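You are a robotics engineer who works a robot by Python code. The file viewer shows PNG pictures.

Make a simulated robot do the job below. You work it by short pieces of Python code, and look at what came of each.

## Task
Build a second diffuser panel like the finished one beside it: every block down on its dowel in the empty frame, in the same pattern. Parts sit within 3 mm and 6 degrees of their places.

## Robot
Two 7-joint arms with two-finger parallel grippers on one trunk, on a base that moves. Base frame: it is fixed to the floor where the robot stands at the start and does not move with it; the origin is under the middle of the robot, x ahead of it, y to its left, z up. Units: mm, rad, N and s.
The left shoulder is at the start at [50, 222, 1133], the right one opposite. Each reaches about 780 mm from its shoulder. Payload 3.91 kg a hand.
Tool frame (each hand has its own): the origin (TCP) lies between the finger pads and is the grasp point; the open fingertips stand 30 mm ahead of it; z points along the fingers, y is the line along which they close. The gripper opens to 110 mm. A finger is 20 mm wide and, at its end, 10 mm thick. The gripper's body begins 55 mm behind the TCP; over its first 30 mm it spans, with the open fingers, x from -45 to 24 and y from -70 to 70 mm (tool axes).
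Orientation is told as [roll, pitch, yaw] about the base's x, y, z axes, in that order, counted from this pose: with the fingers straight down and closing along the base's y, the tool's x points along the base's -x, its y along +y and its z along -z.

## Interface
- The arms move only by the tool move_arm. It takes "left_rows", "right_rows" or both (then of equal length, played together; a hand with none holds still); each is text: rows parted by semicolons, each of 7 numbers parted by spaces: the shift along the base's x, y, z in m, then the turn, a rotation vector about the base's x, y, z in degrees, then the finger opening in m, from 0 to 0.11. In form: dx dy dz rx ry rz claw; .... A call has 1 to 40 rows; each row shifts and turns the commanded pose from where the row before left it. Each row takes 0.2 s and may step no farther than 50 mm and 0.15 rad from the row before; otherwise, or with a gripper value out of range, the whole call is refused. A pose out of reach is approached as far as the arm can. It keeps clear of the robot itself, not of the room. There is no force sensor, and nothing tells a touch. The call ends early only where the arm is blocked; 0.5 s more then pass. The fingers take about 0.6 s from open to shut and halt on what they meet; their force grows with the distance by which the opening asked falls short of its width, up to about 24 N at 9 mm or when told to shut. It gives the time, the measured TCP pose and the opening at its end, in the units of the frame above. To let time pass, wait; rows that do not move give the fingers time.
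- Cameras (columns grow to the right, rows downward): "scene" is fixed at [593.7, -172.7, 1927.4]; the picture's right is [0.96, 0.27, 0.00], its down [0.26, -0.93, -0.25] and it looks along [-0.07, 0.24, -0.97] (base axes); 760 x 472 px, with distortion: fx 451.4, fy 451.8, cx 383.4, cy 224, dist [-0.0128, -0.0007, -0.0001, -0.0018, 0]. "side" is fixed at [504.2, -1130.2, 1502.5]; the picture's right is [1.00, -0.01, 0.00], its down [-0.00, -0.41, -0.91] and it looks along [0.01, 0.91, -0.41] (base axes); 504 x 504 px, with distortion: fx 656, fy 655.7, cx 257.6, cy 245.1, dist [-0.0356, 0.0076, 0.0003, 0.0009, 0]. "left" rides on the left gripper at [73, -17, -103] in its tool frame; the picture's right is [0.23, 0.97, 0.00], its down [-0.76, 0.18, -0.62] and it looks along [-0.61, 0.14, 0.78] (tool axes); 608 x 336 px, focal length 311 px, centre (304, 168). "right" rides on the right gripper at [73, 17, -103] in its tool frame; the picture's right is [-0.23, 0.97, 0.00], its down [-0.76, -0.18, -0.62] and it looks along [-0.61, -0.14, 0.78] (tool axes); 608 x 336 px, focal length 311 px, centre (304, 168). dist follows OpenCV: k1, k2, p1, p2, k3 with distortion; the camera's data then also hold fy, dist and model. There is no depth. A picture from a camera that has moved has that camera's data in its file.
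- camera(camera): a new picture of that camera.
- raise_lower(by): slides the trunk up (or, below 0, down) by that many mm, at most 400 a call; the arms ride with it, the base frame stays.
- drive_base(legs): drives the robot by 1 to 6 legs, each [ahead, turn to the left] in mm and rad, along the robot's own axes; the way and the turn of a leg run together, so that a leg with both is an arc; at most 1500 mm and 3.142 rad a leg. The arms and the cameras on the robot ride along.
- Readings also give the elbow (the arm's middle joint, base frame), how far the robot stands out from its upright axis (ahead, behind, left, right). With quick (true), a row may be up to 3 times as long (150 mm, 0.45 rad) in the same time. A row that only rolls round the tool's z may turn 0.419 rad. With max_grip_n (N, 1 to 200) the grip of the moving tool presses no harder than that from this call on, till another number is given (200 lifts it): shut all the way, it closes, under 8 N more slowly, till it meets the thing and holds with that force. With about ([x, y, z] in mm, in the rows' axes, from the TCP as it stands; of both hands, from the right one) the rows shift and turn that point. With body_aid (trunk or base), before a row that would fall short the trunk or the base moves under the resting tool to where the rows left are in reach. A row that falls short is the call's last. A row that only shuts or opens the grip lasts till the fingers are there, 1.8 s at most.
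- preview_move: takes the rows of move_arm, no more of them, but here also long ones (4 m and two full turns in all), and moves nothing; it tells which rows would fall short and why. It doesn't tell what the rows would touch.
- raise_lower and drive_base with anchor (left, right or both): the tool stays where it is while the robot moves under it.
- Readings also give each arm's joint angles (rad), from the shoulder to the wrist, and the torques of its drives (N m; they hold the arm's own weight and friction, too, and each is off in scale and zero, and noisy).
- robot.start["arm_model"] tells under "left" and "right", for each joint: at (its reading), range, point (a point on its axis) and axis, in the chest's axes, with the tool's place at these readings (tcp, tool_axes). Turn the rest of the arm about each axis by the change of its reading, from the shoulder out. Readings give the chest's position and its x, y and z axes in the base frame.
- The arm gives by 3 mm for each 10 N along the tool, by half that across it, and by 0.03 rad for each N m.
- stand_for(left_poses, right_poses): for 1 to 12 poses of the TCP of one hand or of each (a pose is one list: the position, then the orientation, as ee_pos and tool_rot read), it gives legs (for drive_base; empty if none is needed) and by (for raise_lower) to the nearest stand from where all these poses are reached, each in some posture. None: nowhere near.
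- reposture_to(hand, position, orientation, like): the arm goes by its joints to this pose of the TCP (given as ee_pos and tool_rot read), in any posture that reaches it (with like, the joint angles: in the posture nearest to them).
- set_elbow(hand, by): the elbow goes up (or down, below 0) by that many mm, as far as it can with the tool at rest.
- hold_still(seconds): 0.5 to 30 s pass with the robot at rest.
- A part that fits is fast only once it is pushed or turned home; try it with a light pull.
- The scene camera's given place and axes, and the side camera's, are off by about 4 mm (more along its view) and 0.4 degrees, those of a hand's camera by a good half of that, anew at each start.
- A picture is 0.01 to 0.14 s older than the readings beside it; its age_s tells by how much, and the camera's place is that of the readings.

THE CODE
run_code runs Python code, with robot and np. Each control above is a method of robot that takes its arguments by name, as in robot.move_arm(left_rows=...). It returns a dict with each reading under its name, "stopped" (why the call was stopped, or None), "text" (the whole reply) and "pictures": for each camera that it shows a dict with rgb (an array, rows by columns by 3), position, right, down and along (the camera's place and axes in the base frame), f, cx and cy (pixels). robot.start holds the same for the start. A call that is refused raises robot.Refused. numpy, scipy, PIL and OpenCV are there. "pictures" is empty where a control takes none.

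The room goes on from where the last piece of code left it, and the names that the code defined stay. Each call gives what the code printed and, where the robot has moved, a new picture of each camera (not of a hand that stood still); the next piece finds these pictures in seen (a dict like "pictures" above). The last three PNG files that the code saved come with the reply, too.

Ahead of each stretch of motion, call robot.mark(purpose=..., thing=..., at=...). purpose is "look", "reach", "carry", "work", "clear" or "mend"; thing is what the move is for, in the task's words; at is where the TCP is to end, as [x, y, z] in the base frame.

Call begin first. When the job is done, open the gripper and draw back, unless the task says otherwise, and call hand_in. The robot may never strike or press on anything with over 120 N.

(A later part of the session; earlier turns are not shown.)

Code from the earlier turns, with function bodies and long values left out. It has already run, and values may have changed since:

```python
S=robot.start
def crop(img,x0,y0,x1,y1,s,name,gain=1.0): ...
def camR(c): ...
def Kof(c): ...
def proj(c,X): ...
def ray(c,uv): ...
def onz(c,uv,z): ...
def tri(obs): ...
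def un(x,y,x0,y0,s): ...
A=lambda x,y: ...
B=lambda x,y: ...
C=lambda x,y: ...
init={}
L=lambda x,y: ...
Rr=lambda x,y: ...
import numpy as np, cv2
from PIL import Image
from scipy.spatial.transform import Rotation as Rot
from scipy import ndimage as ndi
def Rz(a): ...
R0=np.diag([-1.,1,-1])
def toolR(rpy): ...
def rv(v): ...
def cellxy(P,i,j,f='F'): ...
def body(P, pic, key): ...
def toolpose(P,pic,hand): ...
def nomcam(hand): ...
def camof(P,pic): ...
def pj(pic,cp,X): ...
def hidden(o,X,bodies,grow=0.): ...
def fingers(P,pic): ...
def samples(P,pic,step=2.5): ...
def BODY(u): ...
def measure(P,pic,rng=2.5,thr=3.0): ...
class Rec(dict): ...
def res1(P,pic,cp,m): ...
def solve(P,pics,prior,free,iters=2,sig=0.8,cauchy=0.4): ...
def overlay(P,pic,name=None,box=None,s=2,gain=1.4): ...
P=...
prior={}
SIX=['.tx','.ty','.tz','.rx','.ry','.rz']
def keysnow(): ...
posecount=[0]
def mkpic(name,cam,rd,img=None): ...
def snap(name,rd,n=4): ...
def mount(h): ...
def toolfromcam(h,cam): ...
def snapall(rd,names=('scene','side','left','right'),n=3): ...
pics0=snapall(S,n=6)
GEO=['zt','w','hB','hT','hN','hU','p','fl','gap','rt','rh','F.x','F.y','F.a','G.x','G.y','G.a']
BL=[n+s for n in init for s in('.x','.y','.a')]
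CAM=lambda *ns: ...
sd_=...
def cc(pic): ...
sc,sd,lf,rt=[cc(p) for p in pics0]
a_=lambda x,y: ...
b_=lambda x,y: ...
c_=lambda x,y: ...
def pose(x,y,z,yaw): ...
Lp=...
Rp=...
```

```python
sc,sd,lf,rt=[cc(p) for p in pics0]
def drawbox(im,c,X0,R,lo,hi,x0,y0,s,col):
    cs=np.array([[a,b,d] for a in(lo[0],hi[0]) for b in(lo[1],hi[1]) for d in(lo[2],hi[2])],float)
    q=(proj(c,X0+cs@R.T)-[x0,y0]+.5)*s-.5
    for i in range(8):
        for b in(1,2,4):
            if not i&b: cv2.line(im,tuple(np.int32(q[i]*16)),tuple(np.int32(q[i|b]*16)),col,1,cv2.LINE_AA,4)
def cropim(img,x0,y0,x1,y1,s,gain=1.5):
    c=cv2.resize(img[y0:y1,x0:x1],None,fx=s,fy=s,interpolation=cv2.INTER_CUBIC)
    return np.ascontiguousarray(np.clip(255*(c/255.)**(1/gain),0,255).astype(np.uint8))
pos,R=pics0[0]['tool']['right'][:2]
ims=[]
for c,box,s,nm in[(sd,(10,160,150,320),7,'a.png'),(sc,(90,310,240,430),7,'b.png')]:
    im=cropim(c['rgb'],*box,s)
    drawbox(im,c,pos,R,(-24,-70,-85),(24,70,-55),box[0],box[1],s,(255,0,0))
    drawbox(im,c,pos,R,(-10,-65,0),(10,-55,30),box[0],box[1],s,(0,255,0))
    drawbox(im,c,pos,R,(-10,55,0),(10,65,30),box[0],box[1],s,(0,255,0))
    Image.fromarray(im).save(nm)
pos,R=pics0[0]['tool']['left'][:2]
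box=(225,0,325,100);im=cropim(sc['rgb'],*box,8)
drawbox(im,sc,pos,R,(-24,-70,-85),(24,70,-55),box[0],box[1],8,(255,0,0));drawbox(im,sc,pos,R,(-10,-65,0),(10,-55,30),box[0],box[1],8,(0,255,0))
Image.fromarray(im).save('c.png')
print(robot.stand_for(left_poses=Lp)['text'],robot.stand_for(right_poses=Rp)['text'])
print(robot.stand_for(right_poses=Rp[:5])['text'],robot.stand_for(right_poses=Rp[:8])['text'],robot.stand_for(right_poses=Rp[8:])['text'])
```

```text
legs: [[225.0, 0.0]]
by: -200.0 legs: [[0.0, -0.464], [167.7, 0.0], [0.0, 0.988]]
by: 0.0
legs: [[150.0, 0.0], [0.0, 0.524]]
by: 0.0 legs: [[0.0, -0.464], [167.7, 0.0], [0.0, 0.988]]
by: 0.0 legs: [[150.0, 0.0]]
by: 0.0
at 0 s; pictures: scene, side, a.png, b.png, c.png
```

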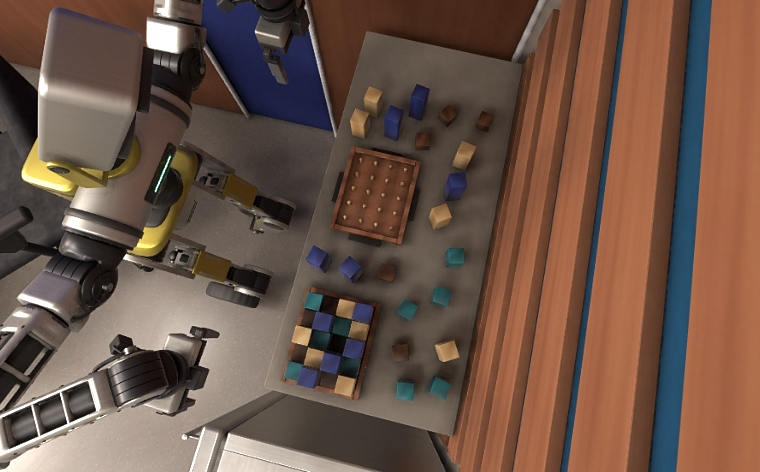

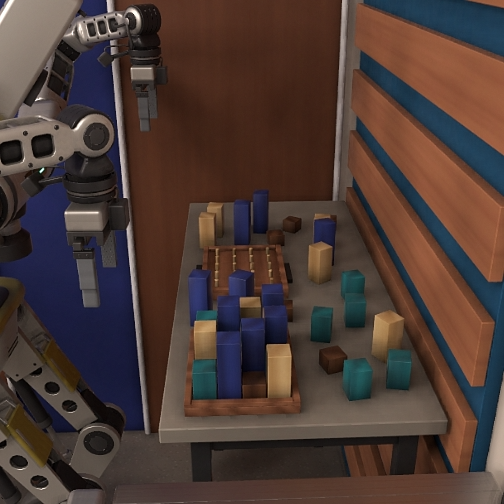

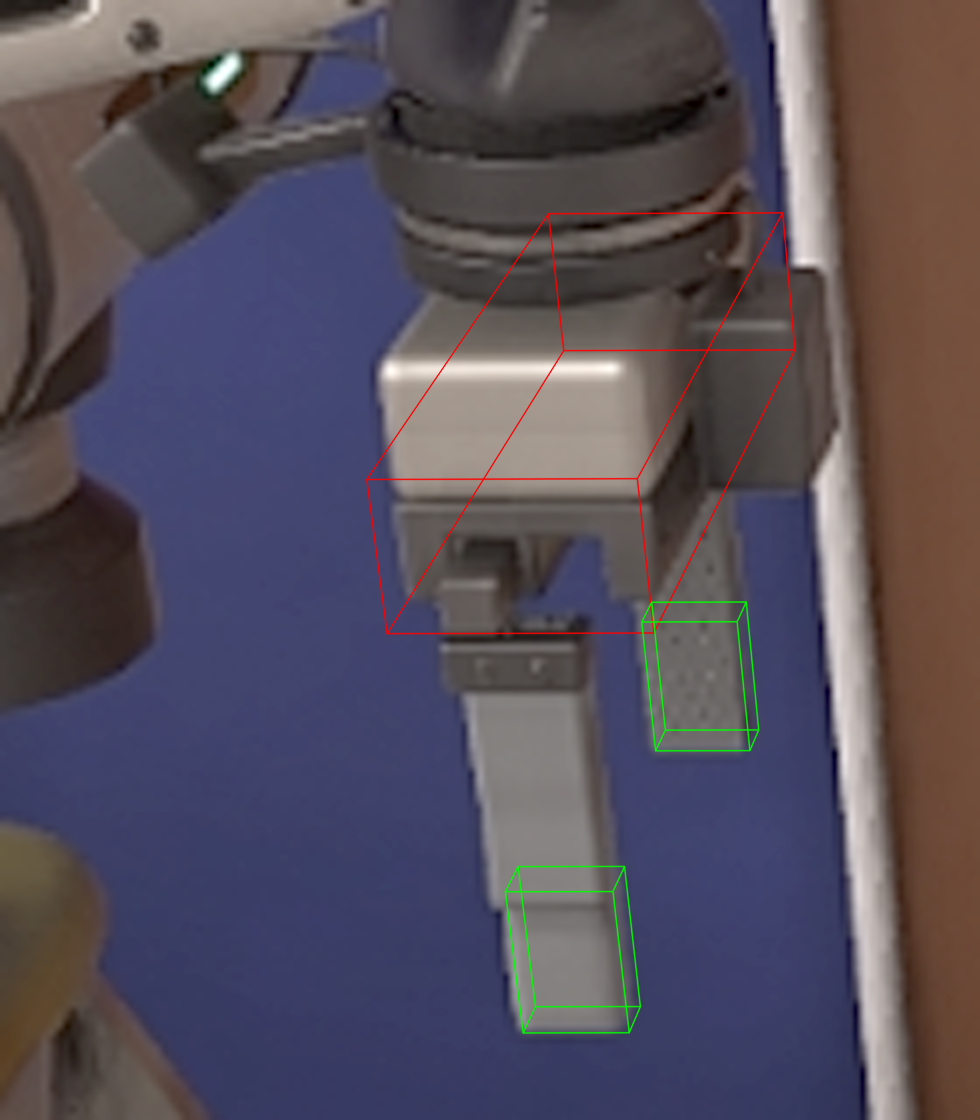

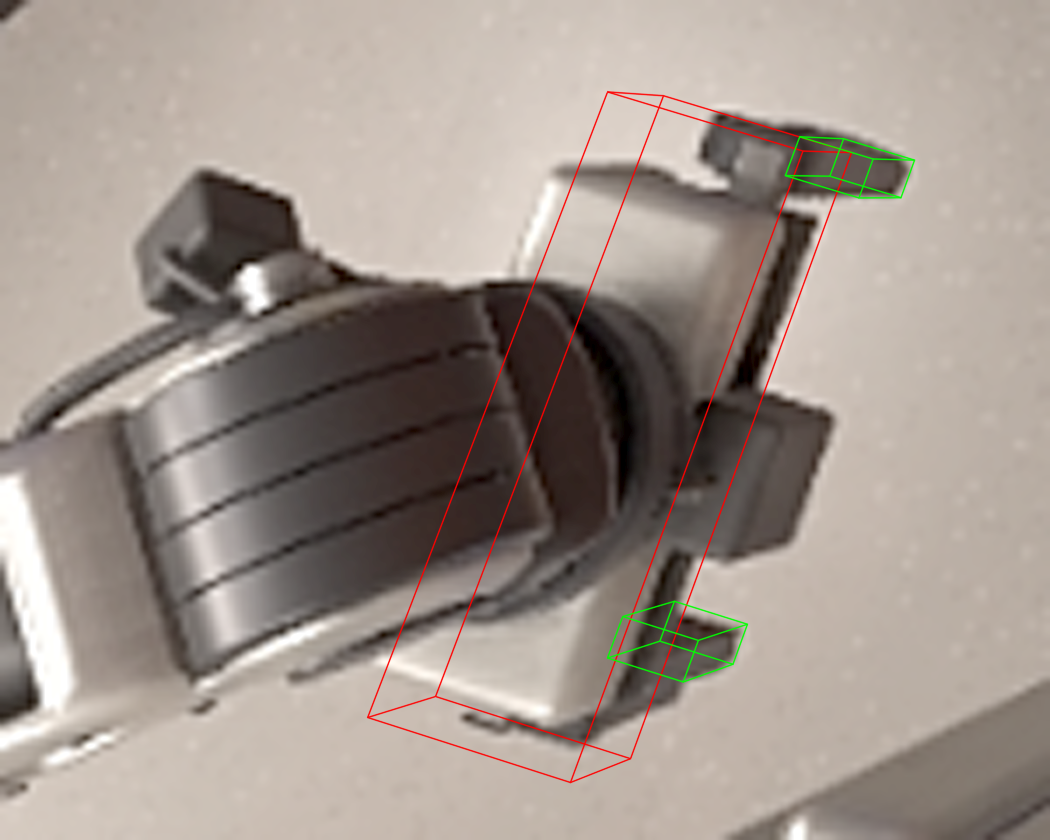

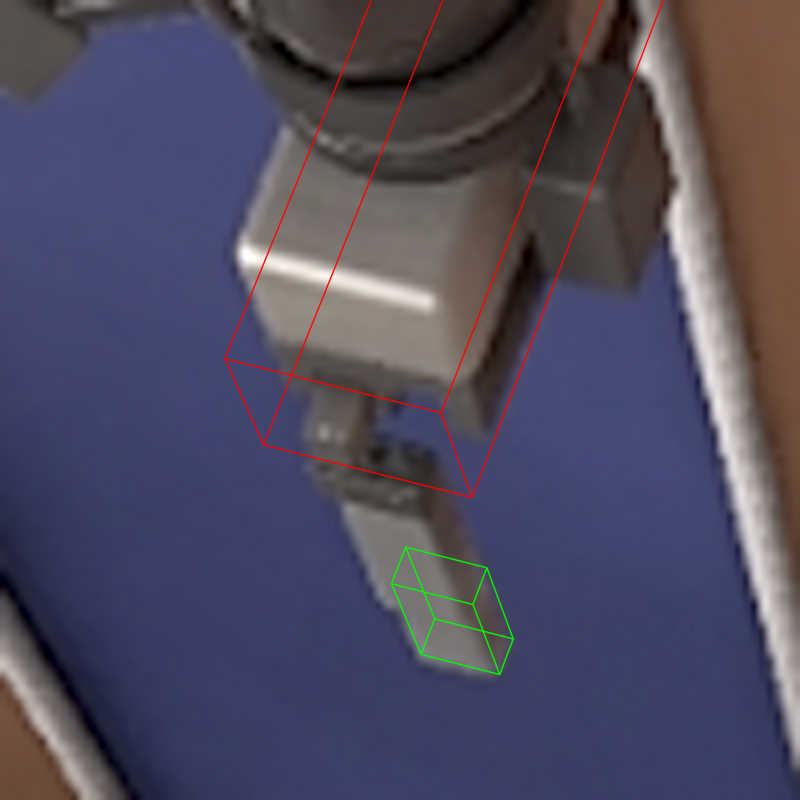

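```python
AM=S['arm_model']
def fk(h,q,full=False):
    m=AM[h];R=np.eye(3);t=np.zeros(3);ax=[];pt=[]
    for i in range(7):
        a=np.array(m['axis'][i]);a=a/np.linalg.norm(a);p=np.array(m['point'][i])
        ax.append(R@a);pt.append(R@p+t)
        Ri=rv(a*(q[i]-m['at'][i]));t=t+R@(p-Ri@p);R=R@Ri
    T=R@np.array(m['tcp'])+t;RT=R@np.array(m['tool_axes']).T
    return (T,RT,np.array(ax),np.array(pt)) if full else (T,RT)
for j4 in(0.035,0.2,0.4,0.6,0.8,1,2,2.51):
    q=np.array(AM['left']['at']);q[3]=j4;T,RT,ax,pt=fk('left',q,True);print(j4,np.linalg.norm(pt[5]-pt[1]))
def ik(h,q0,T,RT,n=60):
    q=np.array(q0,float);lo,hi=np.array(AM[h]['range']).T
    for i in range(n):
        t,R,ax,pt=fk(h,q,True)
        e=np.r_[(T-t)/300,Rot.from_matrix(RT@R.T).as_rotvec()]
        if np.linalg.norm(e)<1e-4: break
        J=np.vstack([np.cross(ax,t-pt).T/300,ax.T])
        dq=J.T@np.linalg.solve(J@J.T+1e-3*np.eye(6),e)
        q=np.clip(q+dq*min(1,0.3/np.abs(dq).max()),lo,hi)
    return q,np.linalg.norm(e)*300,pt
def test(h,base,tz,X,yaw):
    Rb=Rz(base[2]);T=Rb.T@(np.array(X)-[base[0],base[1],tz]);RT=Rb.T@Rz(yaw)@R0
    q=np.array(AM[h]['at']);T0,_=fk(h,q)
    for s in np.linspace(0.1,1,8): q,e,pt=ik(h,q,T0+(T-T0)*s,Rz((yaw-base[2])*s)@R0,20 if s<1 else 100)
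    return q,e,pt
np.set_printoptions(precision=2,suppress=True,linewidth=170)
for base,tz in[((190,0,0),1133),((190,0,0),1030)]:
  print(base,tz)
  for h,Ps in(('left',Lp),('right',Rp+[pose(497,187,930,0.04)])):
    for p in Ps:
        q,e,pt=test(h,base,tz,p[:3],p[5]);print(h,np.round(p),round(e,1),q,np.round(pt[3]))
```

```text
0.035 586.1984917496987
0.2 586.6556156015117
0.4 581.8627211804512
0.6 571.2576642977798
0.8 554.9464995995759
1 533.0923592868432
2 350.1353992956239
2.51 220.06715224951833
(190, 0, 0) 1133
left [696. 416. 885.   0.   0.  -0.] 45.5 [-1.15  2.26  0.71  1.25 -1.13  1.13 -3.  ] [239. 443.  68.]
left [663. 297. 940.   0.   0.  -0.] 0.0 [-0.91  2.42  0.56  1.63 -1.06  1.07 -2.76] [243. 411. 128.]
left [660. 208. 965.   0.   0.   0.] 0.0 [-0.94  2.57  0.72  1.68 -1.04  1.11 -2.05] [266. 373. 140.]
left [644. 130. 940.   0.   0.   1.] 29.0 [-1.15  2.57  1.04  1.71 -1.26  1.21 -1.46] [291. 370.  96.]
left [394. 309. 940.   0.   0.  -0.] 57.8 [-0.43  1.09  0.59  2.51 -1.68  2.01 -2.42] [  11.  491. -124.]
left [599. 405. 885.   0.   0.  -1.] 77.7 [-1.15  1.88  0.88  1.74 -1.5   1.25 -3.  ] [152. 501.  31.]
left [ 409.  376. 1050.    0.    0.   -0.] 2.3 [-1.1   1.33  1.65  2.39 -1.23  2.01 -2.62] [  3. 516. -22.]
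left [ 420.  223. 1080.    0.    0.    0.] 0.0 [ 0.01  2.21  0.54  2.49 -0.78  1.35 -2.1 ] [ 66. 455. 186.]
left [426.  71. 900.   0.   0.   0.] 79.0 [-1.15  2.57  1.1   2.44 -1.62  1.11 -1.12] [291. 369.  97.]
left [ 539.   76. 1080.    0.    0.    0.] 17.2 [-1.05  2.57  1.47  1.96 -1.1   1.56 -1.7 ] [277. 368. 127.]
right [ 738. -243.  915.    0.    0.   -0.] 45.6 [-1.15  2.57  0.79  1.25 -1.04  1.14 -2.48] [ 291. -372.   92.]
right [ 667. -269.  915.    0.    0.    0.] 0.0 [-0.99  2.5   0.58  1.63 -1.06  0.99 -2.73] [ 263. -393.  121.]
right [ 734. -163.  940.    0.    0.    1.] 92.5 [-1.15  2.57  0.98  1.29 -1.13  1.24 -3.  ] [ 291. -370.   95.]
right [703.  47. 915.   0.   0.   0.] 290.4 [-1.15  2.57  1.15  1.4  -1.23  1.19 -2.21] [ 290. -369.   98.]
right [694. -51. 915.   0.   0.  -0.] 176.0 [-1.15  2.57  1.07  1.46 -1.22  1.18 -2.08] [ 291. -370.   97.]
right [403. -48. 965.   0.   0.  -0.] 81.5 [-1.15  2.57  1.39  2.46 -1.37  1.27 -0.9 ] [ 289. -368.  103.]
right [ 403.  -48. 1080.    0.    0.   -0.] 49.1 [-0.86  2.57  1.56  2.31 -0.89  1.37 -1.14] [ 248. -368.  169.]
right [ 637. -196.  885.    0.    0.    0.] 0.0 [-1.1   2.57  0.71  1.77 -1.23  0.96 -2.59] [ 286. -373.  103.]
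right [ 423.  147. 1080.    0.    0.    0.] 292.7 [-0.93  2.57  1.57  1.94 -0.98  1.3  -1.23] [ 259. -368.  156.]
right [426.  71. 900.   0.   0.   0.] 260.1 [-1.15  2.57  1.28  2.23 -1.54  1.14 -1.  ] [ 290. -368.  101.]
right [ 539.   76. 1080.    0.    0.    0.] 216.3 [-1.14  2.57  1.57  1.75 -1.14  1.54 -1.55] [ 287. -368.  108.]
right [497. 187. 930.   0.   0.   0.] 376.4 [-1.15  2.57  1.36  1.89 -1.39  1.19 -1.17] [ 290. -368.  102.]
(190, 0, 0) 1030
left [696. 416. 885.   0.   0.  -0.] 20.1 [-1.15  2.17  1.06  1.26 -1.3   1.49 -3.  ] [220. 458.  65.]
left [663. 297. 940.   0.   0.  -0.] 0.0 [-0.71  2.43  0.6   1.58 -0.94  1.3  -2.82] [215. 408. 165.]
left [660. 208. 965.   0.   0.   0.] 0.0 [-0.77  2.57  0.8   1.59 -0.91  1.35 -2.12] [239. 372. 176.]
left [644. 130. 940.   0.   0.   1.] 4.5 [-1.12  2.57  1.28  1.65 -1.2   1.51 -1.48] [286. 368. 109.]
left [394. 309. 940.   0.   0.  -0.] 22.6 [-0.25  1.42  0.87  2.51 -1.11  2.01 -2.23] [ 55. 519. -32.]
left [599. 405. 885.   0.   0.  -1.] 79.2 [-1.15  1.83  1.23  1.75 -1.46  1.61 -3.  ] [139. 505.  32.]
left [ 409.  376. 1050.    0.    0.   -0.] 0.0 [ 0.8   1.89 -0.09  2.16 -0.92  2.01 -2.67] [ -2. 506.  77.]
left [ 420.  223. 1080.    0.    0.    0.] 0.0 [ 0.13  2.29  0.66  2.21 -0.54  1.63 -2.22] [ 40. 437. 207.]
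left [426.  71. 900.   0.   0.   0.] 24.7 [-1.15  2.57  1.48  2.41 -1.24  1.38 -1.24] [289. 368. 104.]
left [ 539.   76. 1080.    0.    0.    0.] 38.9 [-0.88  2.57  1.55  1.73 -0.91  1.75 -1.8 ] [250. 368. 167.]
right [ 738. -243.  915.    0.    0.   -0.] 1.4 [-1.14  2.57  1.05  1.21 -1.13  1.45 -2.46] [ 289. -370.  100.]
right [ 667. -269.  915.    0.    0.    0.] 0.0 [-0.77  2.49  0.6   1.6  -0.93  1.22 -2.8 ] [ 232. -393.  163.]
right [ 734. -163.  940.    0.    0.    1.] 68.6 [-1.15  2.57  1.24  1.21 -1.19  1.55 -3.  ] [ 290. -368.  100.]
right [703.  47. 915.   0.   0.   0.] 266.8 [-1.15  2.57  1.33  1.32 -1.2   1.44 -2.25] [ 290. -368.  101.]
right [694. -51. 915.   0.   0.  -0.] 146.0 [-1.15  2.57  1.29  1.4  -1.2   1.46 -2.1 ] [ 290. -368.  101.]
right [403. -48. 965.   0.   0.  -0.] 51.5 [-0.91  2.57  1.56  2.33 -0.94  1.37 -1.11] [ 255. -368.  160.]
right [ 403.  -48. 1080.    0.    0.   -0.] 41.9 [-0.58  2.57  1.56  2.05 -0.59  1.55 -1.36] [ 194. -368.  217.]
right [ 637. -196.  885.    0.    0.    0.] 0.0 [-0.84  2.57  0.71  1.78 -1.    1.12 -2.71] [ 251. -373.  161.]
right [ 423.  147. 1080.    0.    0.    0.] 282.4 [-0.65  2.57  1.57  1.73 -0.66  1.41 -1.49] [ 208. -368.  207.]
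right [426.  71. 900.   0.   0.   0.] 217.6 [-1.15  2.57  1.52  2.15 -1.25  1.33 -1.13] [ 288. -368.  105.]
right [ 539.   76. 1080.    0.    0.    0.] 225.0 [-0.9   2.57  1.57  1.56 -0.9   1.64 -1.69] [ 253. -368.  163.]
right [497. 187. 930.   0.   0.   0.] 352.0 [-1.15  2.57  1.53  1.8  -1.21  1.38 -1.26] [ 288. -368.  105.]
at 0 s; pictures: none, as the robot has not moved
```

```python
Z={}
for h in('left','right'):
    T,RT,ax,pt=fk(h,np.zeros(7),True);Z[h]=(T,RT,ax,pt);print(h,T,'\n',RT,'\n',np.c_[ax,pt])
```

```text
left [  49.95  222.16 -775.59] 
 [[-1.  0.  0.]
 [ 0.  1.  0.]
 [-0.  0. -1.]] 
 [[   0.     -1.      0.     50.    157.8     0.  ]
 [   1.      0.     -0.     50.    222.2     0.  ]
 [   0.      0.      1.     49.97  222.23  -89.33]
 [  -0.     -1.     -0.     69.96  222.15 -297.61]
 [  -0.     -0.      1.     49.97  222.2  -389.79]
 [  -0.     -1.     -0.     49.96  222.22 -585.59]
 [  -0.     -0.      1.     49.94  222.17 -640.59]]
right [  50.04 -222.23 -775.63] 
 [[-1.  0.  0.]
 [ 0.  1. -0.]
 [-0. -0. -1.]] 
 [[   0.     -1.      0.     50.   -157.8     0.  ]
 [  -1.      0.     -0.     50.   -222.2     0.  ]
 [  -0.      0.     -1.     49.99 -222.18  -89.29]
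 [   0.     -1.      0.     70.01 -222.16 -297.65]
 [  -0.     -0.     -1.     50.   -222.21 -389.76]
 [   0.     -1.      0.     50.09 -222.26 -585.63]
 [   0.     -0.     -1.     50.06 -222.22 -640.63]]
at 0 s; pictures: none, as the robot has not moved
```

```python
LO,HI=np.array(AM['left']['range']).T
def allik(h,T,RT,N=90):
    # mirror right to left
    if h=='right':
        M=np.diag([1,-1,1.]);T=M@T;RT=M@RT@M
    Sh=np.array([50,222.2,0]);W=T-RT[:,2]*190;d=W-Sh;Ld=np.linalg.norm(d)
    l1=np.hypot(20,297.6);l2=np.hypot(20,288.0)
    c=(Ld**2-l1**2-l2**2)/(2*l1*l2)
    if c>1: return None
    q4=np.arccos(max(c,-1))+np.arctan2(20,297.6)+np.arctan2(20,288.)
    R4=rv([0,-q4,0]);E0=np.array([20,0,-297.6]);W0=E0+R4@np.array([-20,0,-288.])
    u=d/Ld;Ra=Rot.align_vectors([u],[W0/np.linalg.norm(W0)])[0]
    Rs=Rot.from_rotvec(np.linspace(0,2*np.pi,N,endpoint=False)[:,None]*u)*Ra
    e=Rs.as_euler('YXZ');e[:,0]*=-1
    e2=np.c_[e[:,0]+np.pi,np.pi-e[:,1],e[:,2]+np.pi]
    w=((Rs*Rot.from_matrix(R4)).inv()*Rot.from_matrix(RT@R0)).as_euler('ZYZ');w[:,1]*=-1
    w2=np.c_[w[:,0]+np.pi,-w[:,1],w[:,2]+np.pi]
    El=Sh+Rs.apply(E0);out=[]
    for a in(e,e2):
        for b in(w,w2):
            q=np.c_[a,np.full(N,q4),b];q=(q+np.pi)%(2*np.pi)-np.pi
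            out.append(np.c_[q,np.minimum(q-LO,HI-q).min(1),El])
    return np.vstack(out)
import warnings;warnings.filterwarnings('ignore')
for h in('left','right'):
    T,RT=fk(h,AM[h]['at']);o=allik(h,T,RT,720);i=np.argmin(np.abs(o[:,:7]-AM[h]['at']).sum(1));print(o[i],AM[h]['at'])
    o=o[o[:,7]>0];print(o[::15])
```

```text
[  0.09   2.15   0.53   2.06  -0.76   1.75  -2.44   0.25  52.65 466.07 171.71] [0.08395, 2.14675, 0.53163, 2.05844, -0.76114, 1.75458, -2.43543]
[[  2.65   1.21  -1.88   2.06   2.26  -2.     0.95   0.   113.44 493.76 105.82]
 [  2.91   1.16  -2.19   2.06   2.29  -1.92   0.87   0.05  91.75 488.37 127.96]
 [  2.85   1.17  -2.12   2.06  -0.86   1.94  -2.25   0.07  97.42 490.2  122.05]
 [ -0.36   1.95   1.11   2.06   2.27  -1.96   0.91   0.04 103.17 491.74 116.14]
 [ -0.13   2.02   0.83   2.06   2.31  -1.88   0.83   0.13  82.05 484.52 138.3 ]
 [  0.02   2.1    0.62   2.06   2.36  -1.8    0.75   0.21  62.41 473.47 160.23]
 [  0.13   2.19   0.46   2.06   2.4   -1.72   0.67   0.29  44.58 458.77 181.57]
 [  0.2    2.3    0.34   2.06   2.46  -1.64   0.58   0.27  28.86 440.69 201.95]
 [  0.24   2.4    0.23   2.06   2.52  -1.57   0.49   0.16  15.54 419.51 221.01]
 [  0.27   2.51   0.15   2.06   2.59  -1.51   0.39   0.06   4.82 395.62 238.43]
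 [ -0.36   1.95   1.11   2.06  -0.87   1.96  -2.23   0.04 103.17 491.74 116.14]
 [ -0.13   2.02   0.83   2.06  -0.83   1.88  -2.31   0.13  82.05 484.52 138.3 ]
 [  0.02   2.1    0.62   2.06  -0.79   1.8   -2.39   0.21  62.41 473.47 160.23]
 [  0.13   2.19   0.46   2.06  -0.74   1.72  -2.48   0.29  44.58 458.77 181.57]
 [  0.2    2.3    0.34   2.06  -0.68   1.64  -2.56   0.27  28.86 440.69 201.95]
 [  0.24   2.4    0.23   2.06  -0.62   1.57  -2.65   0.16  15.54 419.51 221.01]
 [  0.27   2.51   0.15   2.06  -0.55   1.51  -2.75   0.06   4.82 395.62 238.43]]
[  0.08   2.05   0.31   2.2   -0.96   1.59  -2.45   0.31  57.14 483.98 142.77] [0.085, 2.04867, 0.31137, 2.19929, -0.95539, 1.58528, -2.45079]
[[  1.9    1.37  -1.29   2.2    2.01  -2.     0.94   0.   122.05 510.04  30.37]
 [  2.48   1.37  -1.92   2.2    2.04  -1.9    0.88   0.11 103.87 509.81  57.81]
 [  2.89   1.3   -2.38   2.2    2.08  -1.79   0.82   0.08  86.94 505.49  85.71]
 [  2.29   1.38  -1.71   2.2   -1.11   1.93  -2.24   0.07 109.81 510.35  48.59]
 [  2.78   1.33  -2.26   2.2   -1.07   1.83  -2.3    0.18  92.43 507.38  76.39]
 [ -0.93   1.76   1.51   2.2    2.03  -1.95   0.91   0.06 112.22 510.43  44.92]
 [ -0.41   1.8    0.94   2.2    2.06  -1.84   0.85   0.16  94.67 508.02  72.66]
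 [ -0.12   1.89   0.6    2.2    2.11  -1.74   0.79   0.27  78.53 501.54 100.61]
 [  0.03   1.99   0.39   2.2    2.16  -1.64   0.73   0.31  64.08 491.1  128.29]
 [  0.11   2.1    0.26   2.2    2.21  -1.54   0.66   0.31  51.56 476.9  155.22]
 [  0.16   2.21   0.16   2.2    2.27  -1.45   0.59   0.31  41.18 459.16 180.93]
 [  0.18   2.32   0.08   2.2    2.34  -1.36   0.51   0.24  33.13 438.2  205.  ]
 [  0.19   2.44   0.01   2.2    2.42  -1.28   0.42   0.13  27.55 414.36 227.01]
 [  0.18   2.55  -0.05   2.2    2.51  -1.21   0.32   0.01  24.52 388.07 246.59]
 [ -0.63   1.78   1.18   2.2   -1.1    1.89  -2.26   0.12 102.7  509.65  59.66]
 [ -0.23   1.84   0.73   2.2   -1.05   1.79  -2.32   0.22  85.87 505.06  87.58]
 [ -0.02   1.94   0.48   2.2   -1.01   1.69  -2.38   0.31  70.59 496.45 115.44]
 [  0.08   2.05   0.31   2.2   -0.96   1.59  -2.45   0.31  57.14 483.98 142.77]
 [  0.14   2.16   0.2    2.2   -0.9    1.49  -2.52   0.31  45.74 467.86 169.11]
 [  0.17   2.27   0.11   2.2   -0.83   1.4   -2.6    0.29  36.59 448.36 194.  ]
 [  0.18   2.39   0.04   2.2   -0.76   1.32  -2.68   0.18  29.84 425.82 217.02]
 [  0.19   2.5   -0.02   2.2   -0.68   1.24  -2.78   0.07  25.61 400.62 237.78]]
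at 0 s; pictures: none, as the robot has not moved
```

```python
def sols(h,base,tz,X,yaw,N=120,Rt=None):
    Rb=Rz(base[2]);T=Rb.T@(np.array(X)-[base[0],base[1],tz]);RT=Rb.T@(Rz(yaw)@R0 if Rt is None else Rt)
    return allik(h,T,RT,N)
def bxy(n): return P[n+'.x'],P[n+'.y']
def mk(n,z,k=0): return (n,[*bxy(n),z],P[n+'.a']+k*np.pi/2)
def mc(i,j,z,k=0): return ('c%d%d'%(i,j),[*cellxy(P,i,j),z],P['F.a']+k*np.pi/2)
LP=[mk('B3',890),mk('B4',890),mk('B5',890),mk('B4',1010),mk('T1',915),mk('N2',940),mk('N3',940),mk('N3',1060),mk('N4',940),mk('N5',940),mk('U3',965),mk('U4',965),mk('U5',965),mk('U5',1090),mc(0,0,930),mc(1,0,905),mc(2,2,905),mc(2,0,955),mc(3,1,955),mc(1,1,1090),mc(2,3,1090)]
RP=[mk('B1',890),mk('B2',890),mk('T1',915),mk('T2',915),mk('T4',915),mk('T5',915),mk('T5',1030),mk('N1',940),mk('N1',1060),mk('U1',965),mk('U1',1090),mk('U2',965),mc(3,0,905),mc(4,2,905),mc(1,2,930),mc(1,2,1000),mc(2,1,930),mc(3,3,930),mc(4,0,930),mc(4,1,1090),mc(3,2,1090)]
def rep(base,tz):
  print('=====',base,tz)
  for h,Ps in(('left',LP),('right',RP)):
    for n,X,yaw in Ps:
        o=sols(h,base,tz,X,yaw)
        if o is None: print(h,n,X[2],'out');continue
        s='%s %s %d'%(h[0],n,X[2])
        for nm,sel in(('up',(o[:,1]>1.57)&(o[:,5]>0)),('dn',(o[:,1]<1.57)&(o[:,5]>0)),('dnf',(o[:,1]<1.57)&(o[:,5]<0))):
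            oo=o[sel&(o[:,0]>-1.3)]
            if len(oo)==0: s+=' | none';continue
            b=oo[np.argmax(oo[:,7])]
            s+=' | %s %.2f'%(nm,b[7])
            if nm=='dn': s+=' '+str(b[:7])+str(np.round(b[8:]))
        print(s)
rep((170,0,0),1133);rep((170,0,0),1200)
```

```text
p 0.09 | dn 0.09 [-0.7   1.17  0.86  2.42 -1.69  1.87 -2.72][ -6. 502. -87.] | dnf 0.09
l N3 940 | up -0.09 | dn -0.09 [-0.22  1.08  0.39  2.6  -1.71  2.05 -2.4 ][  40.  489. -134.] | dnf -0.09
l N3 1060 | up 0.03 | dn 0.03 [ 0.16  1.51  0.45  2.48 -1.1   1.98 -2.25][ 69. 520.  -5.] | dnf 0.03
l N4 940 | up 0.14 | dn 0.33 [ 1.59  0.92 -1.6   1.53 -1.56  1.55 -2.67][247. 447.   2.] | dnf 0.60
l N5 940 | up -0.08 | dn 0.64 [ 1.79  0.55 -1.89  1.61 -1.38  1.36 -1.48][309. 360.  53.] | dnf 0.64
l U3 965 | up 0.22 | dn 0.22 [ 0.56  1.42 -0.42  2.29 -1.57  1.77 -2.51][ 94. 515. -36.] | dnf 0.22
l U4 965 | up 0.22 | dn 0.23 [ 2.37 -0.16  2.33  2.    0.89  0.85  1.76][267. 190. 203.] | dnf 0.40
l U5 965 | up 0.05 | dn 0.60 [ 1.89  0.7  -1.97  1.58 -1.32  1.39 -1.99][280. 400.  69.] | dnf 0.60
l U5 1090 | up 0.08 | dn 0.46 [ 2.21  0.62 -2.07  1.45 -1.06  1.55 -2.1 ][259. 380. 143.] | dnf 0.46
l c00 930 | up -0.07 | dn -0.07 [ 0.53  0.96 -0.5   2.58 -1.77  2.06 -1.84][ 155.  461. -145.] | dnf -0.07
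l c10 905 | up -0.04 | dn -0.04 [ 0.64  0.87 -0.79  2.55 -1.91  2.01 -1.72][ 183.  440. -155.] | dnf -0.04
l c22 905 | up 0.07 | dn 0.27 [ 1.17  0.81 -1.29  2.24 -1.79  1.73 -1.73][253. 425. -79.] | dnf 0.27
l c20 955 | up -0.01 | dn -0.01 [ 1.05  0.74 -1.    2.52 -1.63  1.99 -1.44][ 256.  411. -104.] | dnf -0.01
l c31 955 | up 0.04 | dn 0.18 [ 1.31  0.66 -1.26  2.33 -1.62  1.82 -1.47][289. 391. -57.] | dnf 0.18
l c11 1090 | up 0.24 | dn 0.24 [ 2.09  0.98 -1.54  2.27 -1.04  1.73 -1.76][208. 458.  92.] | dnf 0.24
l c23 1090 | up 0.18 | dn 0.53 [ 2.39  0.7  -2.03  1.97 -0.97  1.46 -2.01][220. 399. 169.] | dnf 0.53
r B1 890 | up -0.32 | dn 0.69 [ 1.68  0.34 -1.87  1.81 -1.53  1.29 -1.68][336. 302.  27.] | dnf 0.69
r B2 890 | up -0.01 | dn 0.42 [ 1.58  0.75 -1.76  1.68 -1.58  1.39 -2.58][281. 411.  -1.] | dnf 0.67
r T1 915 | none | dn 0.29 [ 1.51 -0.11 -1.56  0.81 -1.62  1.54 -2.49][343. 170. -18.] | dnf 0.29
r T2 915 | up -0.43 | dn 0.62 [ 1.68  0.22 -1.86  1.21 -1.37  1.37 -2.18][343. 269.  27.] | dnf 0.62
r T4 915 | up 0.08 | dn 0.35 [ 1.55  0.85 -1.63  1.53 -1.58  1.49 -2.65][261. 433.  -5.] | dnf 0.62
r T5 915 | up -0.12 | dn 0.55 [ 1.59  0.58 -1.72  1.11 -1.49  1.46 -2.45][310. 368.   3.] | dnf 0.63
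r T5 1030 | up -0.06 | dn 0.48 [ 1.96  0.51 -2.03  1.06 -1.15  1.52 -2.52][301. 353.  93.] | dnf 0.49
r N1 940 | up -0.21 | dn -0.02 [ 1.09 -0.42  0.51  1.12  2.42  2.01  2.33][ 302.  110. -113.] | dnf 0.61
r N1 1060 | up -0.19 | dn 0.02 [ 2.21  0.18 -2.55  1.02 -0.58  1.36  2.98][297. 263. 162.] | dnf 0.48
r U1 965 | up -0.19 | dn 0.13 [ 1.33  0.35 -1.28  2.38 -1.59  1.87 -0.94][329. 306. -64.] | dnf 0.13
r U1 1090 | up -0.13 | dn 0.28 [ 1.89  0.4  -1.25  2.23 -1.06  1.72 -1.01][316. 319.  94.] | dnf 0.28
r U2 965 | up -0.13 | dn 0.36 [ 1.58  0.47 -1.49  2.16 -1.52  1.63 -0.99][325. 338.   3.] | dnf 0.36
r c30 905 | none | dn 0.28 [ 1.37 -0.12 -1.56  1.82 -1.75  1.65 -1.25][337. 167. -57.] | dnf 0.28
r c42 905 | none | dn 0.44 [ 1.48  0.04 -1.61  1.73 -1.67  1.54 -1.49][347. 214. -28.] | dnf 0.44
r c12 930 | none | dn 0.05 [ 1.54 -0.35 -1.58  1.27 -1.6   1.56 -1.56][322. 101.  -9.] | dnf 0.05
r c12 1000 | none | dn 0.05 [ 1.79 -0.35 -1.58  1.25 -1.35  1.55 -1.58][316. 101.  58.] | dnf 0.05
r c21 930 | none | dn 0.18 [ 1.52 -0.22 -1.57  1.57 -1.62  1.58 -1.39][335. 137. -15.] | dnf 0.18
r c33 930 | none | dn 0.31 [ 1.53 -0.09 -1.57  1.46 -1.61  1.57 -1.62][344. 174. -12.] | dnf 0.31
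r c40 930 | none | dn 0.40 [ 1.53  0.   -1.58  1.96 -1.62  1.57 -1.22][347. 203. -13.] | dnf 0.40
r c41 1090 | up -0.53 | dn 0.45 [ 2.13  0.05 -1.59  1.73 -1.01  1.49 -1.52][303. 216. 159.] | dnf 0.45
r c32 1090 | none | dn 0.31 [ 2.04 -0.09 -1.56  1.48 -1.1   1.59 -1.61][313. 176. 133.] | dnf 0.31
===== (170, 0, 0) 1200
l B3 890 | up 0.15 | dn 0.25 [ 1.82 -0.13  2.32  1.59  1.27  0.88  1.34][341. 197.  60.] | dnf 0.76
l B4 890 | up -0.11 | dn 0.37 [ 1.64 -0.04  2.19  1.04  1.17  1.08  2.12][348. 228.   8.] | dnf 0.76
l B5 890 | up 0.18 | dn 0.59 [ 0.97  1.19 -1.26  1.92 -1.86  1.41 -2.15][159. 491. -68.] | dnf 0.59
l B4 1010 | up 0.04 | dn 0.33 [ 1.91 -0.07  2.19  1.14  0.98  1.22  2.14][335. 219.  89.] | dnf 0.58
l T1 915 | none | dn 0.59 [ 1.43  0.19 -1.67  1.08 -1.63  1.39 -1.97][343. 258. -43.] | dnf 0.59
l N2 940 | up 0.13 | dn 0.13 [-0.56  0.96  0.55  2.39 -2.    1.87 -2.84][ -22.  472. -147.] | dnf 0.13
l N3 940 | up -0.05 | dn -0.05 [-0.35  0.83  0.28  2.56 -2.12  2.04 -2.64][   1.  446. -191.] | dnf -0.05
l N3 1060 | up -0.07 | dn -0.07 [-0.03  1.24  0.44  2.58 -1.41  2.06 -2.28][ 65. 507. -88.] | dnf -0.07
l N4 940 | up 0.05 | dn 0.33 [ 1.53  0.9  -1.75  1.5  -1.58  1.37 -2.68][251. 442. -11.] | dnf 0.68
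l N5 940 | up -0.15 | dn 0.70 [ 1.61  0.54 -1.85  1.58 -1.54  1.31 -1.47][315. 359.   4.] | dnf 0.70
l U3 965 | up 0.23 | dn 0.23 [ 0.12  1.23 -0.15  2.28 -1.84  1.78 -2.57][ 82. 502. -99.] | dnf 0.23
l U4 965 | up 0.23 | dn 0.23 [ 2.11  1.48 -2.29  1.99 -1.6   1.38 -2.77][ 93. 517.  10.] | dnf 0.52
l U5 965 | up -0.02 | dn 0.66 [ 1.7   0.71 -1.9   1.57 -1.47  1.32 -1.96][287. 401.  24.] | dnf 0.66
l U5 1090 | up 0.08 | dn 0.54 [ 2.05  0.67 -2.02  1.54 -1.19  1.45 -2.03][271. 393. 106.] | dnf 0.54
l c00 930 | up -0.01 | dn -0.01 [ 0.17  0.86 -0.44  2.53 -2.16  2.01 -2.06][ 102.  443. -194.] | dnf -0.01
l c10 905 | up 0.04 | dn 0.04 [ 0.29  0.8  -0.71  2.47 -2.27  1.96 -1.95][ 127.  426. -204.] | dnf 0.04
l c22 905 | up -0.04 | dn 0.33 [ 0.99  0.8  -1.32  2.18 -2.    1.64 -1.79][ 237.  423. -117.] | dnf 0.33
l c20 955 | up 0.01 | dn 0.01 [ 0.74  0.75 -1.    2.5  -1.99  1.98 -1.61][ 213.  412. -163.] | dnf 0.01
l c31 955 | up -0.04 | dn 0.20 [ 1.11  0.68 -1.33  2.31 -1.88  1.76 -1.54][ 270.  394. -104.] | dnf 0.20
l c11 1090 | up 0.13 | dn 0.13 [ 1.47  0.96 -1.11  2.38 -1.33  1.87 -1.66][236. 455. -11.] | dnf 0.13
l c23 1090 | up 0.16 | dn 0.45 [ 1.96  0.79 -1.73  2.07 -1.28  1.54 -1.85][259. 419.  82.] | dnf 0.45
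r B1 890 | up -0.47 | dn 0.70 [ 1.45  0.34 -1.82  1.74 -1.74  1.3  -1.69][335. 302. -41.] | dnf 0.70
r B2 890 | up -0.11 | dn 0.42 [ 1.61  0.67 -2.03  1.61 -1.56  1.14 -2.58][294. 394.   0.] | dnf 0.74
r T1 915 | none | dn 0.26 [ 1.37 -0.14 -1.55  0.73 -1.74  1.45 -2.53][336. 160. -58.] | dnf 0.26
r T2 915 | none | dn 0.62 [ 1.46  0.22 -1.73  1.15 -1.59  1.36 -2.18][343. 267. -34.] | dnf 0.62
r T4 915 | up -0.02 | dn 0.35 [ 1.54  0.81 -1.85  1.48 -1.56  1.27 -2.66][269. 425. -11.] | dnf 0.72
r T5 915 | up -0.28 | dn 0.53 [ 1.46  0.55 -1.71  1.05 -1.55  1.35 -2.47][312. 361. -32.] | dnf 0.71
r T5 1030 | up -0.08 | dn 0.53 [ 1.78  0.56 -1.91  1.11 -1.31  1.45 -2.47][308. 364.  49.] | dnf 0.58
r N1 940 | up -0.35 | dn 0.07 [ 0.93 -0.31  0.31  1.08  2.68  1.94  2.45][ 290.  138. -156.] | dnf 0.68
r N1 1060 | up -0.18 | dn -0.01 [ 2.12  0.19 -2.56  1.1  -0.63  1.2   3.01][310. 268. 139.] | dnf 0.57
r U1 965 | up -0.28 | dn 0.14 [ 1.16  0.39 -1.43  2.37 -1.86  1.82 -1.02][ 310.  318. -111.] | dnf 0.14
r U1 1090 | up -0.16 | dn 0.17 [ 1.56  0.35 -1.22  2.34 -1.33  1.82 -0.92][336. 307.   4.] | dnf 0.17
r U2 965 | up -0.21 | dn 0.37 [ 1.35  0.47 -1.52  2.15 -1.77  1.64 -1.01][318. 339. -60.] | dnf 0.37
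r c30 905 | none | dn 0.30 [ 1.12 -0.1  -1.59  1.76 -2.    1.68 -1.33][ 315.  172. -128.] | dnf 0.30
r c42 905 | none | dn 0.44 [ 1.25  0.04 -1.6   1.67 -1.9   1.56 -1.54][333. 214. -95.] | dnf 0.44
r c12 930 | none | dn 0.05 [ 1.29 -0.35 -1.57  1.23 -1.85  1.57 -1.6 ][312. 101. -75.] | dnf 0.05
r c12 1000 | none | dn 0.05 [ 1.54 -0.35 -1.58  1.27 -1.59  1.56 -1.56][322. 101.  -7.] | dnf 0.05
r c21 930 | none | dn 0.18 [ 1.25 -0.22 -1.57  1.54 -1.89  1.63 -1.44][321. 139. -91.] | dnf 0.18
r c33 930 | none | dn 0.30 [ 1.32 -0.1  -1.56  1.43 -1.82  1.56 -1.66][335. 173. -73.] | dnf 0.30
r c40 930 | none | dn 0.41 [ 1.31  0.01 -1.65  1.93 -1.85  1.59 -1.26][337. 206. -79.] | dnf 0.41
r c41 1090 | up -0.54 | dn 0.44 [ 1.88  0.04 -1.56  1.82 -1.27  1.52 -1.4 ][334. 213.  90.] | dnf 0.44
r c32 1090 | none | dn 0.32 [ 1.84 -0.09 -1.56  1.57 -1.3   1.55 -1.53][334. 177.  79.] | dnf 0.32
at 0 s; pictures: none, as the robot has not moved
```

```python
LP=[mk('B3',890,1),mk('B4',890,1),mk('B5',890),mk('B4',1010,1),mk('T1',915),mk('T1',1030),mk('N2',940,1),mk('N3',940),mk('N3',1060),mk('N4',940),mk('U3',965),mk('U4',965,1),mk('U5',1090),mc(0,0,930),mc(1,0,905),mc(2,0,955),mc(0,1,905),mc(1,1,1090)]
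RP=[mk('T2',915),mk('T4',915),mk('T5',915),mk('T5',1030),mk('N1',940,-1),mk('N1',1060,-1),mk('U1',965),mk('U1',1090),mc(3,0,905),mc(1,2,930),mc(1,2,1000),mc(2,1,930)]
def score(base,tz,v=False):
    out=[]
    for h,Ps in(('left',LP),('right',RP)):
        for n,X,yaw in Ps:
            o=sols(h,base,tz,X,yaw,60)
            if o is None: out.append((-1,h[0]+n));continue
            oo=o[(o[:,1]<1.57)&(o[:,5]>0)&(o[:,0]>0)&(o[:,6]<1.5)&(o[:,2]<0.5)&(o[:,10]+tz>1060)]
            if len(oo)==0: out.append((-1,h[0]+n));continue
            b=oo[np.argmax(oo[:,7])];out.append((round(min(b[7],b[3]-0.35),2),h[0]+n))
            if v: print(h,n,X[2],b)
    return sorted(out)[:5]
for dx in(130,145,160):
  for a in(0,0.08,0.16,0.24):
    for tz in(1133,):
        base=(dx,dx*a/2,a);print(base,tz,[(float(a_),b_) for a_,b_ in score(base,tz)])
r=robot.preview_move(right_rows='0.12 0.28 -0.1 0 0 0 0.06');print(r)
r=robot.preview_move(right_rows='0.07 0.49 -0.17 0 0 0 0.06');print(r)
```

```text
(130, 0.0, 0) 1133 [(-1.0, 'lN2'), (-1.0, 'lN3'), (0.03, 'rc12'), (0.04, 'rc12'), (0.08, 'lc00')]
(130, 5.2, 0.08) 1133 [(0.1, 'lN3'), (0.14, 'lT1'), (0.15, 'lc00'), (0.16, 'rc12'), (0.16, 'rc12')]
(130, 10.4, 0.16) 1133 [(-1.0, 'lT1'), (-1.0, 'lT1'), (-0.02, 'lB4'), (0.03, 'lB4'), (0.09, 'rU1')]
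(130, 15.6, 0.24) 1133 [(-1.0, 'lB4'), (-1.0, 'lB4'), (-1.0, 'lT1'), (-1.0, 'lT1'), (0.01, 'rU1')]
(145, 0.0, 0) 1133 [(-1.0, 'lN2'), (-1.0, 'lN3'), (0.02, 'lc00'), (0.04, 'rc12'), (0.04, 'rc12')]
(145, 5.8, 0.08) 1133 [(-1.0, 'lN2'), (0.04, 'lN3'), (0.09, 'lc00'), (0.12, 'lc10'), (0.12, 'rU1')]
(145, 11.6, 0.16) 1133 [(0.0, 'lT1'), (0.05, 'rU1'), (0.1, 'lN3'), (0.14, 'lT1'), (0.16, 'lc00')]
(145, 17.4, 0.24) 1133 [(-1.0, 'lT1'), (-1.0, 'lT1'), (-0.05, 'lB4'), (-0.03, 'rU1'), (0.0, 'lB4')]
(160, 0.0, 0) 1133 [(-1.0, 'lN2'), (-1.0, 'lN3'), (-0.03, 'lc00'), (-0.0, 'lc10'), (0.03, 'lc20')]
(160, 6.4, 0.08) 1133 [(-1.0, 'lN2'), (-0.01, 'lN3'), (0.03, 'lc00'), (0.07, 'lc10'), (0.08, 'rU1')]
(160, 12.8, 0.16) 1133 [(0.0, 'rU1'), (0.04, 'lN3'), (0.1, 'lc00'), (0.14, 'lc10'), (0.15, 'lN3')]
(160, 19.2, 0.24) 1133 [(-1.0, 'lT1'), (-0.08, 'rU1'), (-0.01, 'lT1'), (0.1, 'lN3'), (0.1, 'rU1')]
{'stopped': None, 'text': 'right hand would fall short: row 1 (row 1: joint 1, 2 at its end (1 is at the shoulder); short by 70.0 mm and 0.0 rad; another posture of the arm reaches the last pose; with body_aid the robot looks for a place from which the rows are in reach)', 'right hand would fall short': 'row 1 (row 1: joint 1, 2 at its end (1 is at the shoulder); short by 70.0 mm and 0.0 rad; another posture of the arm reaches the last pose; with body_aid the robot looks for a place from which the rows are in reach)', 'pictures': {}}
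{'stopped': None, 'text': 'right hand would fall short: row 1 (row 1: joint 1, 2 at its end (1 is at the shoulder); short by 276.0 mm and 0.0 rad; another posture of the arm reaches the last pose; with body_aid the robot looks for a place from which the rows are in reach)', 'right hand would fall short': 'row 1 (row 1: joint 1, 2 at its end (1 is at the shoulder); short by 276.0 mm and 0.0 rad; another posture of the arm reaches the last pose; with body_aid the robot looks for a place from which the rows are in reach)', 'pictures': {}}
at 0 s; pictures: scene, side
```

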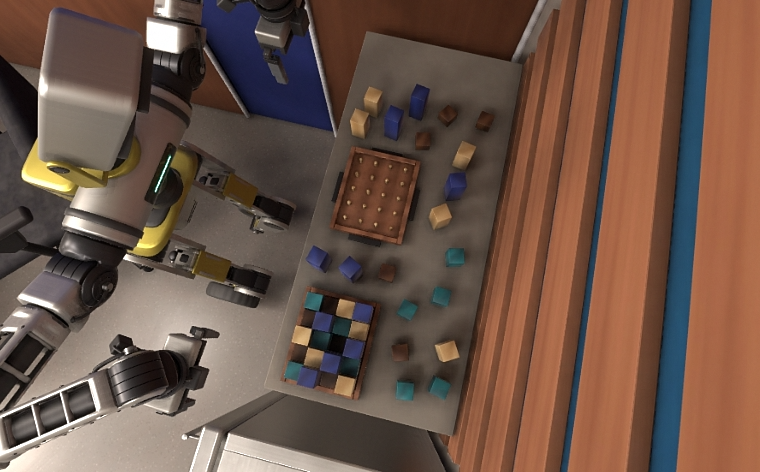

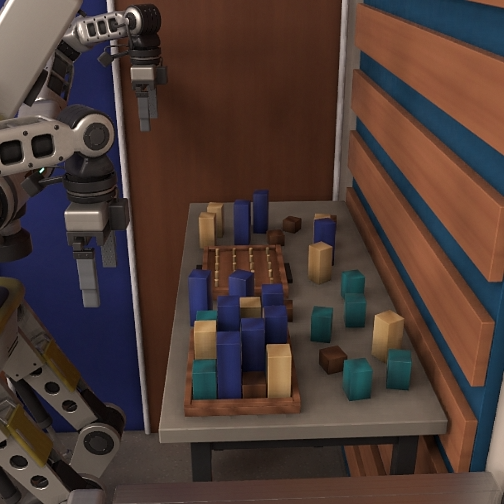

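```python
import time
def emu(base,X,yaw):
    Y=Rz(-base[2])@(np.array(X,float)-[base[0],base[1],0]);return [*map(float,Y),0,0,float(yaw-base[2])]
for base in[(130,6,0.09),(140,7,0.1)]:
    print(base,score(base,1133))
    for h,Ps in(('left',LP),('right',RP)):
        print(h,[(n,X[2],r['legs'],r['by']) for n,X,yaw in Ps for r in[robot.stand_for(**{h+'_poses':[emu(base,X,yaw)]})] if r['legs']!=[] or r['by']!=0])
wallx=lambda y:767.5+(635-y)*0.0373
ims=[]
for c,box,s,nm in[(sc,(420,0,760,472),2,'a.png'),(sd,(300,0,504,504),2,'b.png')]:
    im=cropim(c['rgb'],*box,s,1.2)
    for k in range(4):
        for z in(880.3+167.5*k,880.3+167.5*k-115):
            ys=np.arange(-420,640,20.);q=(proj(c,np.c_[wallx(ys),ys,np.full(len(ys),z)])-box[:2]+.5)*s-.5
            for p in q: cv2.circle(im,(int(p[0]),int(p[1])),1,(255,255,0),-1)
    ims.append(im)
Image.fromarray(np.hstack([ims[0],ims[1][:944]])).save('a.png')
```

```text
(130, 6, 0.09) [(np.float64(0.09), 'lT1'), (np.float64(0.1), 'lN3'), (np.float64(0.15), 'lc00'), (np.float64(0.16), 'rU1'), (np.float64(0.18), 'lc10')]
left [('B4', 890, [[150.0, 0.0]], 0.0), ('B4', 1010, [[150.0, 0.0]], 0.0), ('T1', 915, [[150.0, 0.0]], 0.0), ('T1', 1030, [[150.0, 0.0]], 0.0), ('N4', 940, [[75.0, 0.0]], 0.0), ('U5', 1090, [[75.0, 0.0]], 0.0)]
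right [('T2', 915, [[75.0, 0.0]], 0.0), ('T5', 915, [[75.0, 0.0]], 0.0), ('T5', 1030, [[0.0, -0.785], [106.1, 0.0], [0.0, 0.785]], 0.0), ('N1', 940, [[75.0, 0.0]], 0.0), ('N1', 1060, [[75.0, 0.0]], 100.0), ('c12', 930, [[0.0, -1.571], [-75.0, 0.0], [0.0, 1.571]], 0.0), ('c12', 1000, [[0.0, -1.571], [-75.0, 0.0], [0.0, 1.571]], 0.0)]
(140, 7, 0.1) [(np.float64(0.07), 'lN3'), (np.float64(0.12), 'rU1'), (np.float64(0.13), 'lc00'), (np.float64(0.16), 'lc10'), (np.float64(0.18), 'lN3')]
left [('B4', 890, [[150.0, 0.0]], 0.0), ('B4', 1010, [[150.0, 0.0]], 0.0), ('T1', 915, [[0.0, -0.785], [106.1, 0.0], [0.0, 0.785]], 0.0), ('T1', 1030, [[150.0, 0.0]], 0.0), ('N4', 940, [[75.0, 0.0]], 0.0), ('U5', 1090, [[75.0, 0.0]], 0.0)]
right [('T2', 915, [[75.0, 0.0]], 0.0), ('T5', 915, [[75.0, 0.0]], 0.0), ('T5', 1030, [[75.0, 0.0]], 0.0), ('N1', 940, [[75.0, 0.0]], 0.0), ('N1', 1060, [[75.0, 0.0]], 0.0), ('c12', 930, [[0.0, -1.571], [-75.0, 0.0], [0.0, 1.571]], 0.0), ('c12', 1000, [[0.0, -1.571], [-75.0, 0.0], [0.0, 1.571]], 0.0)]
at 0 s; pictures: scene, side, a.png
```

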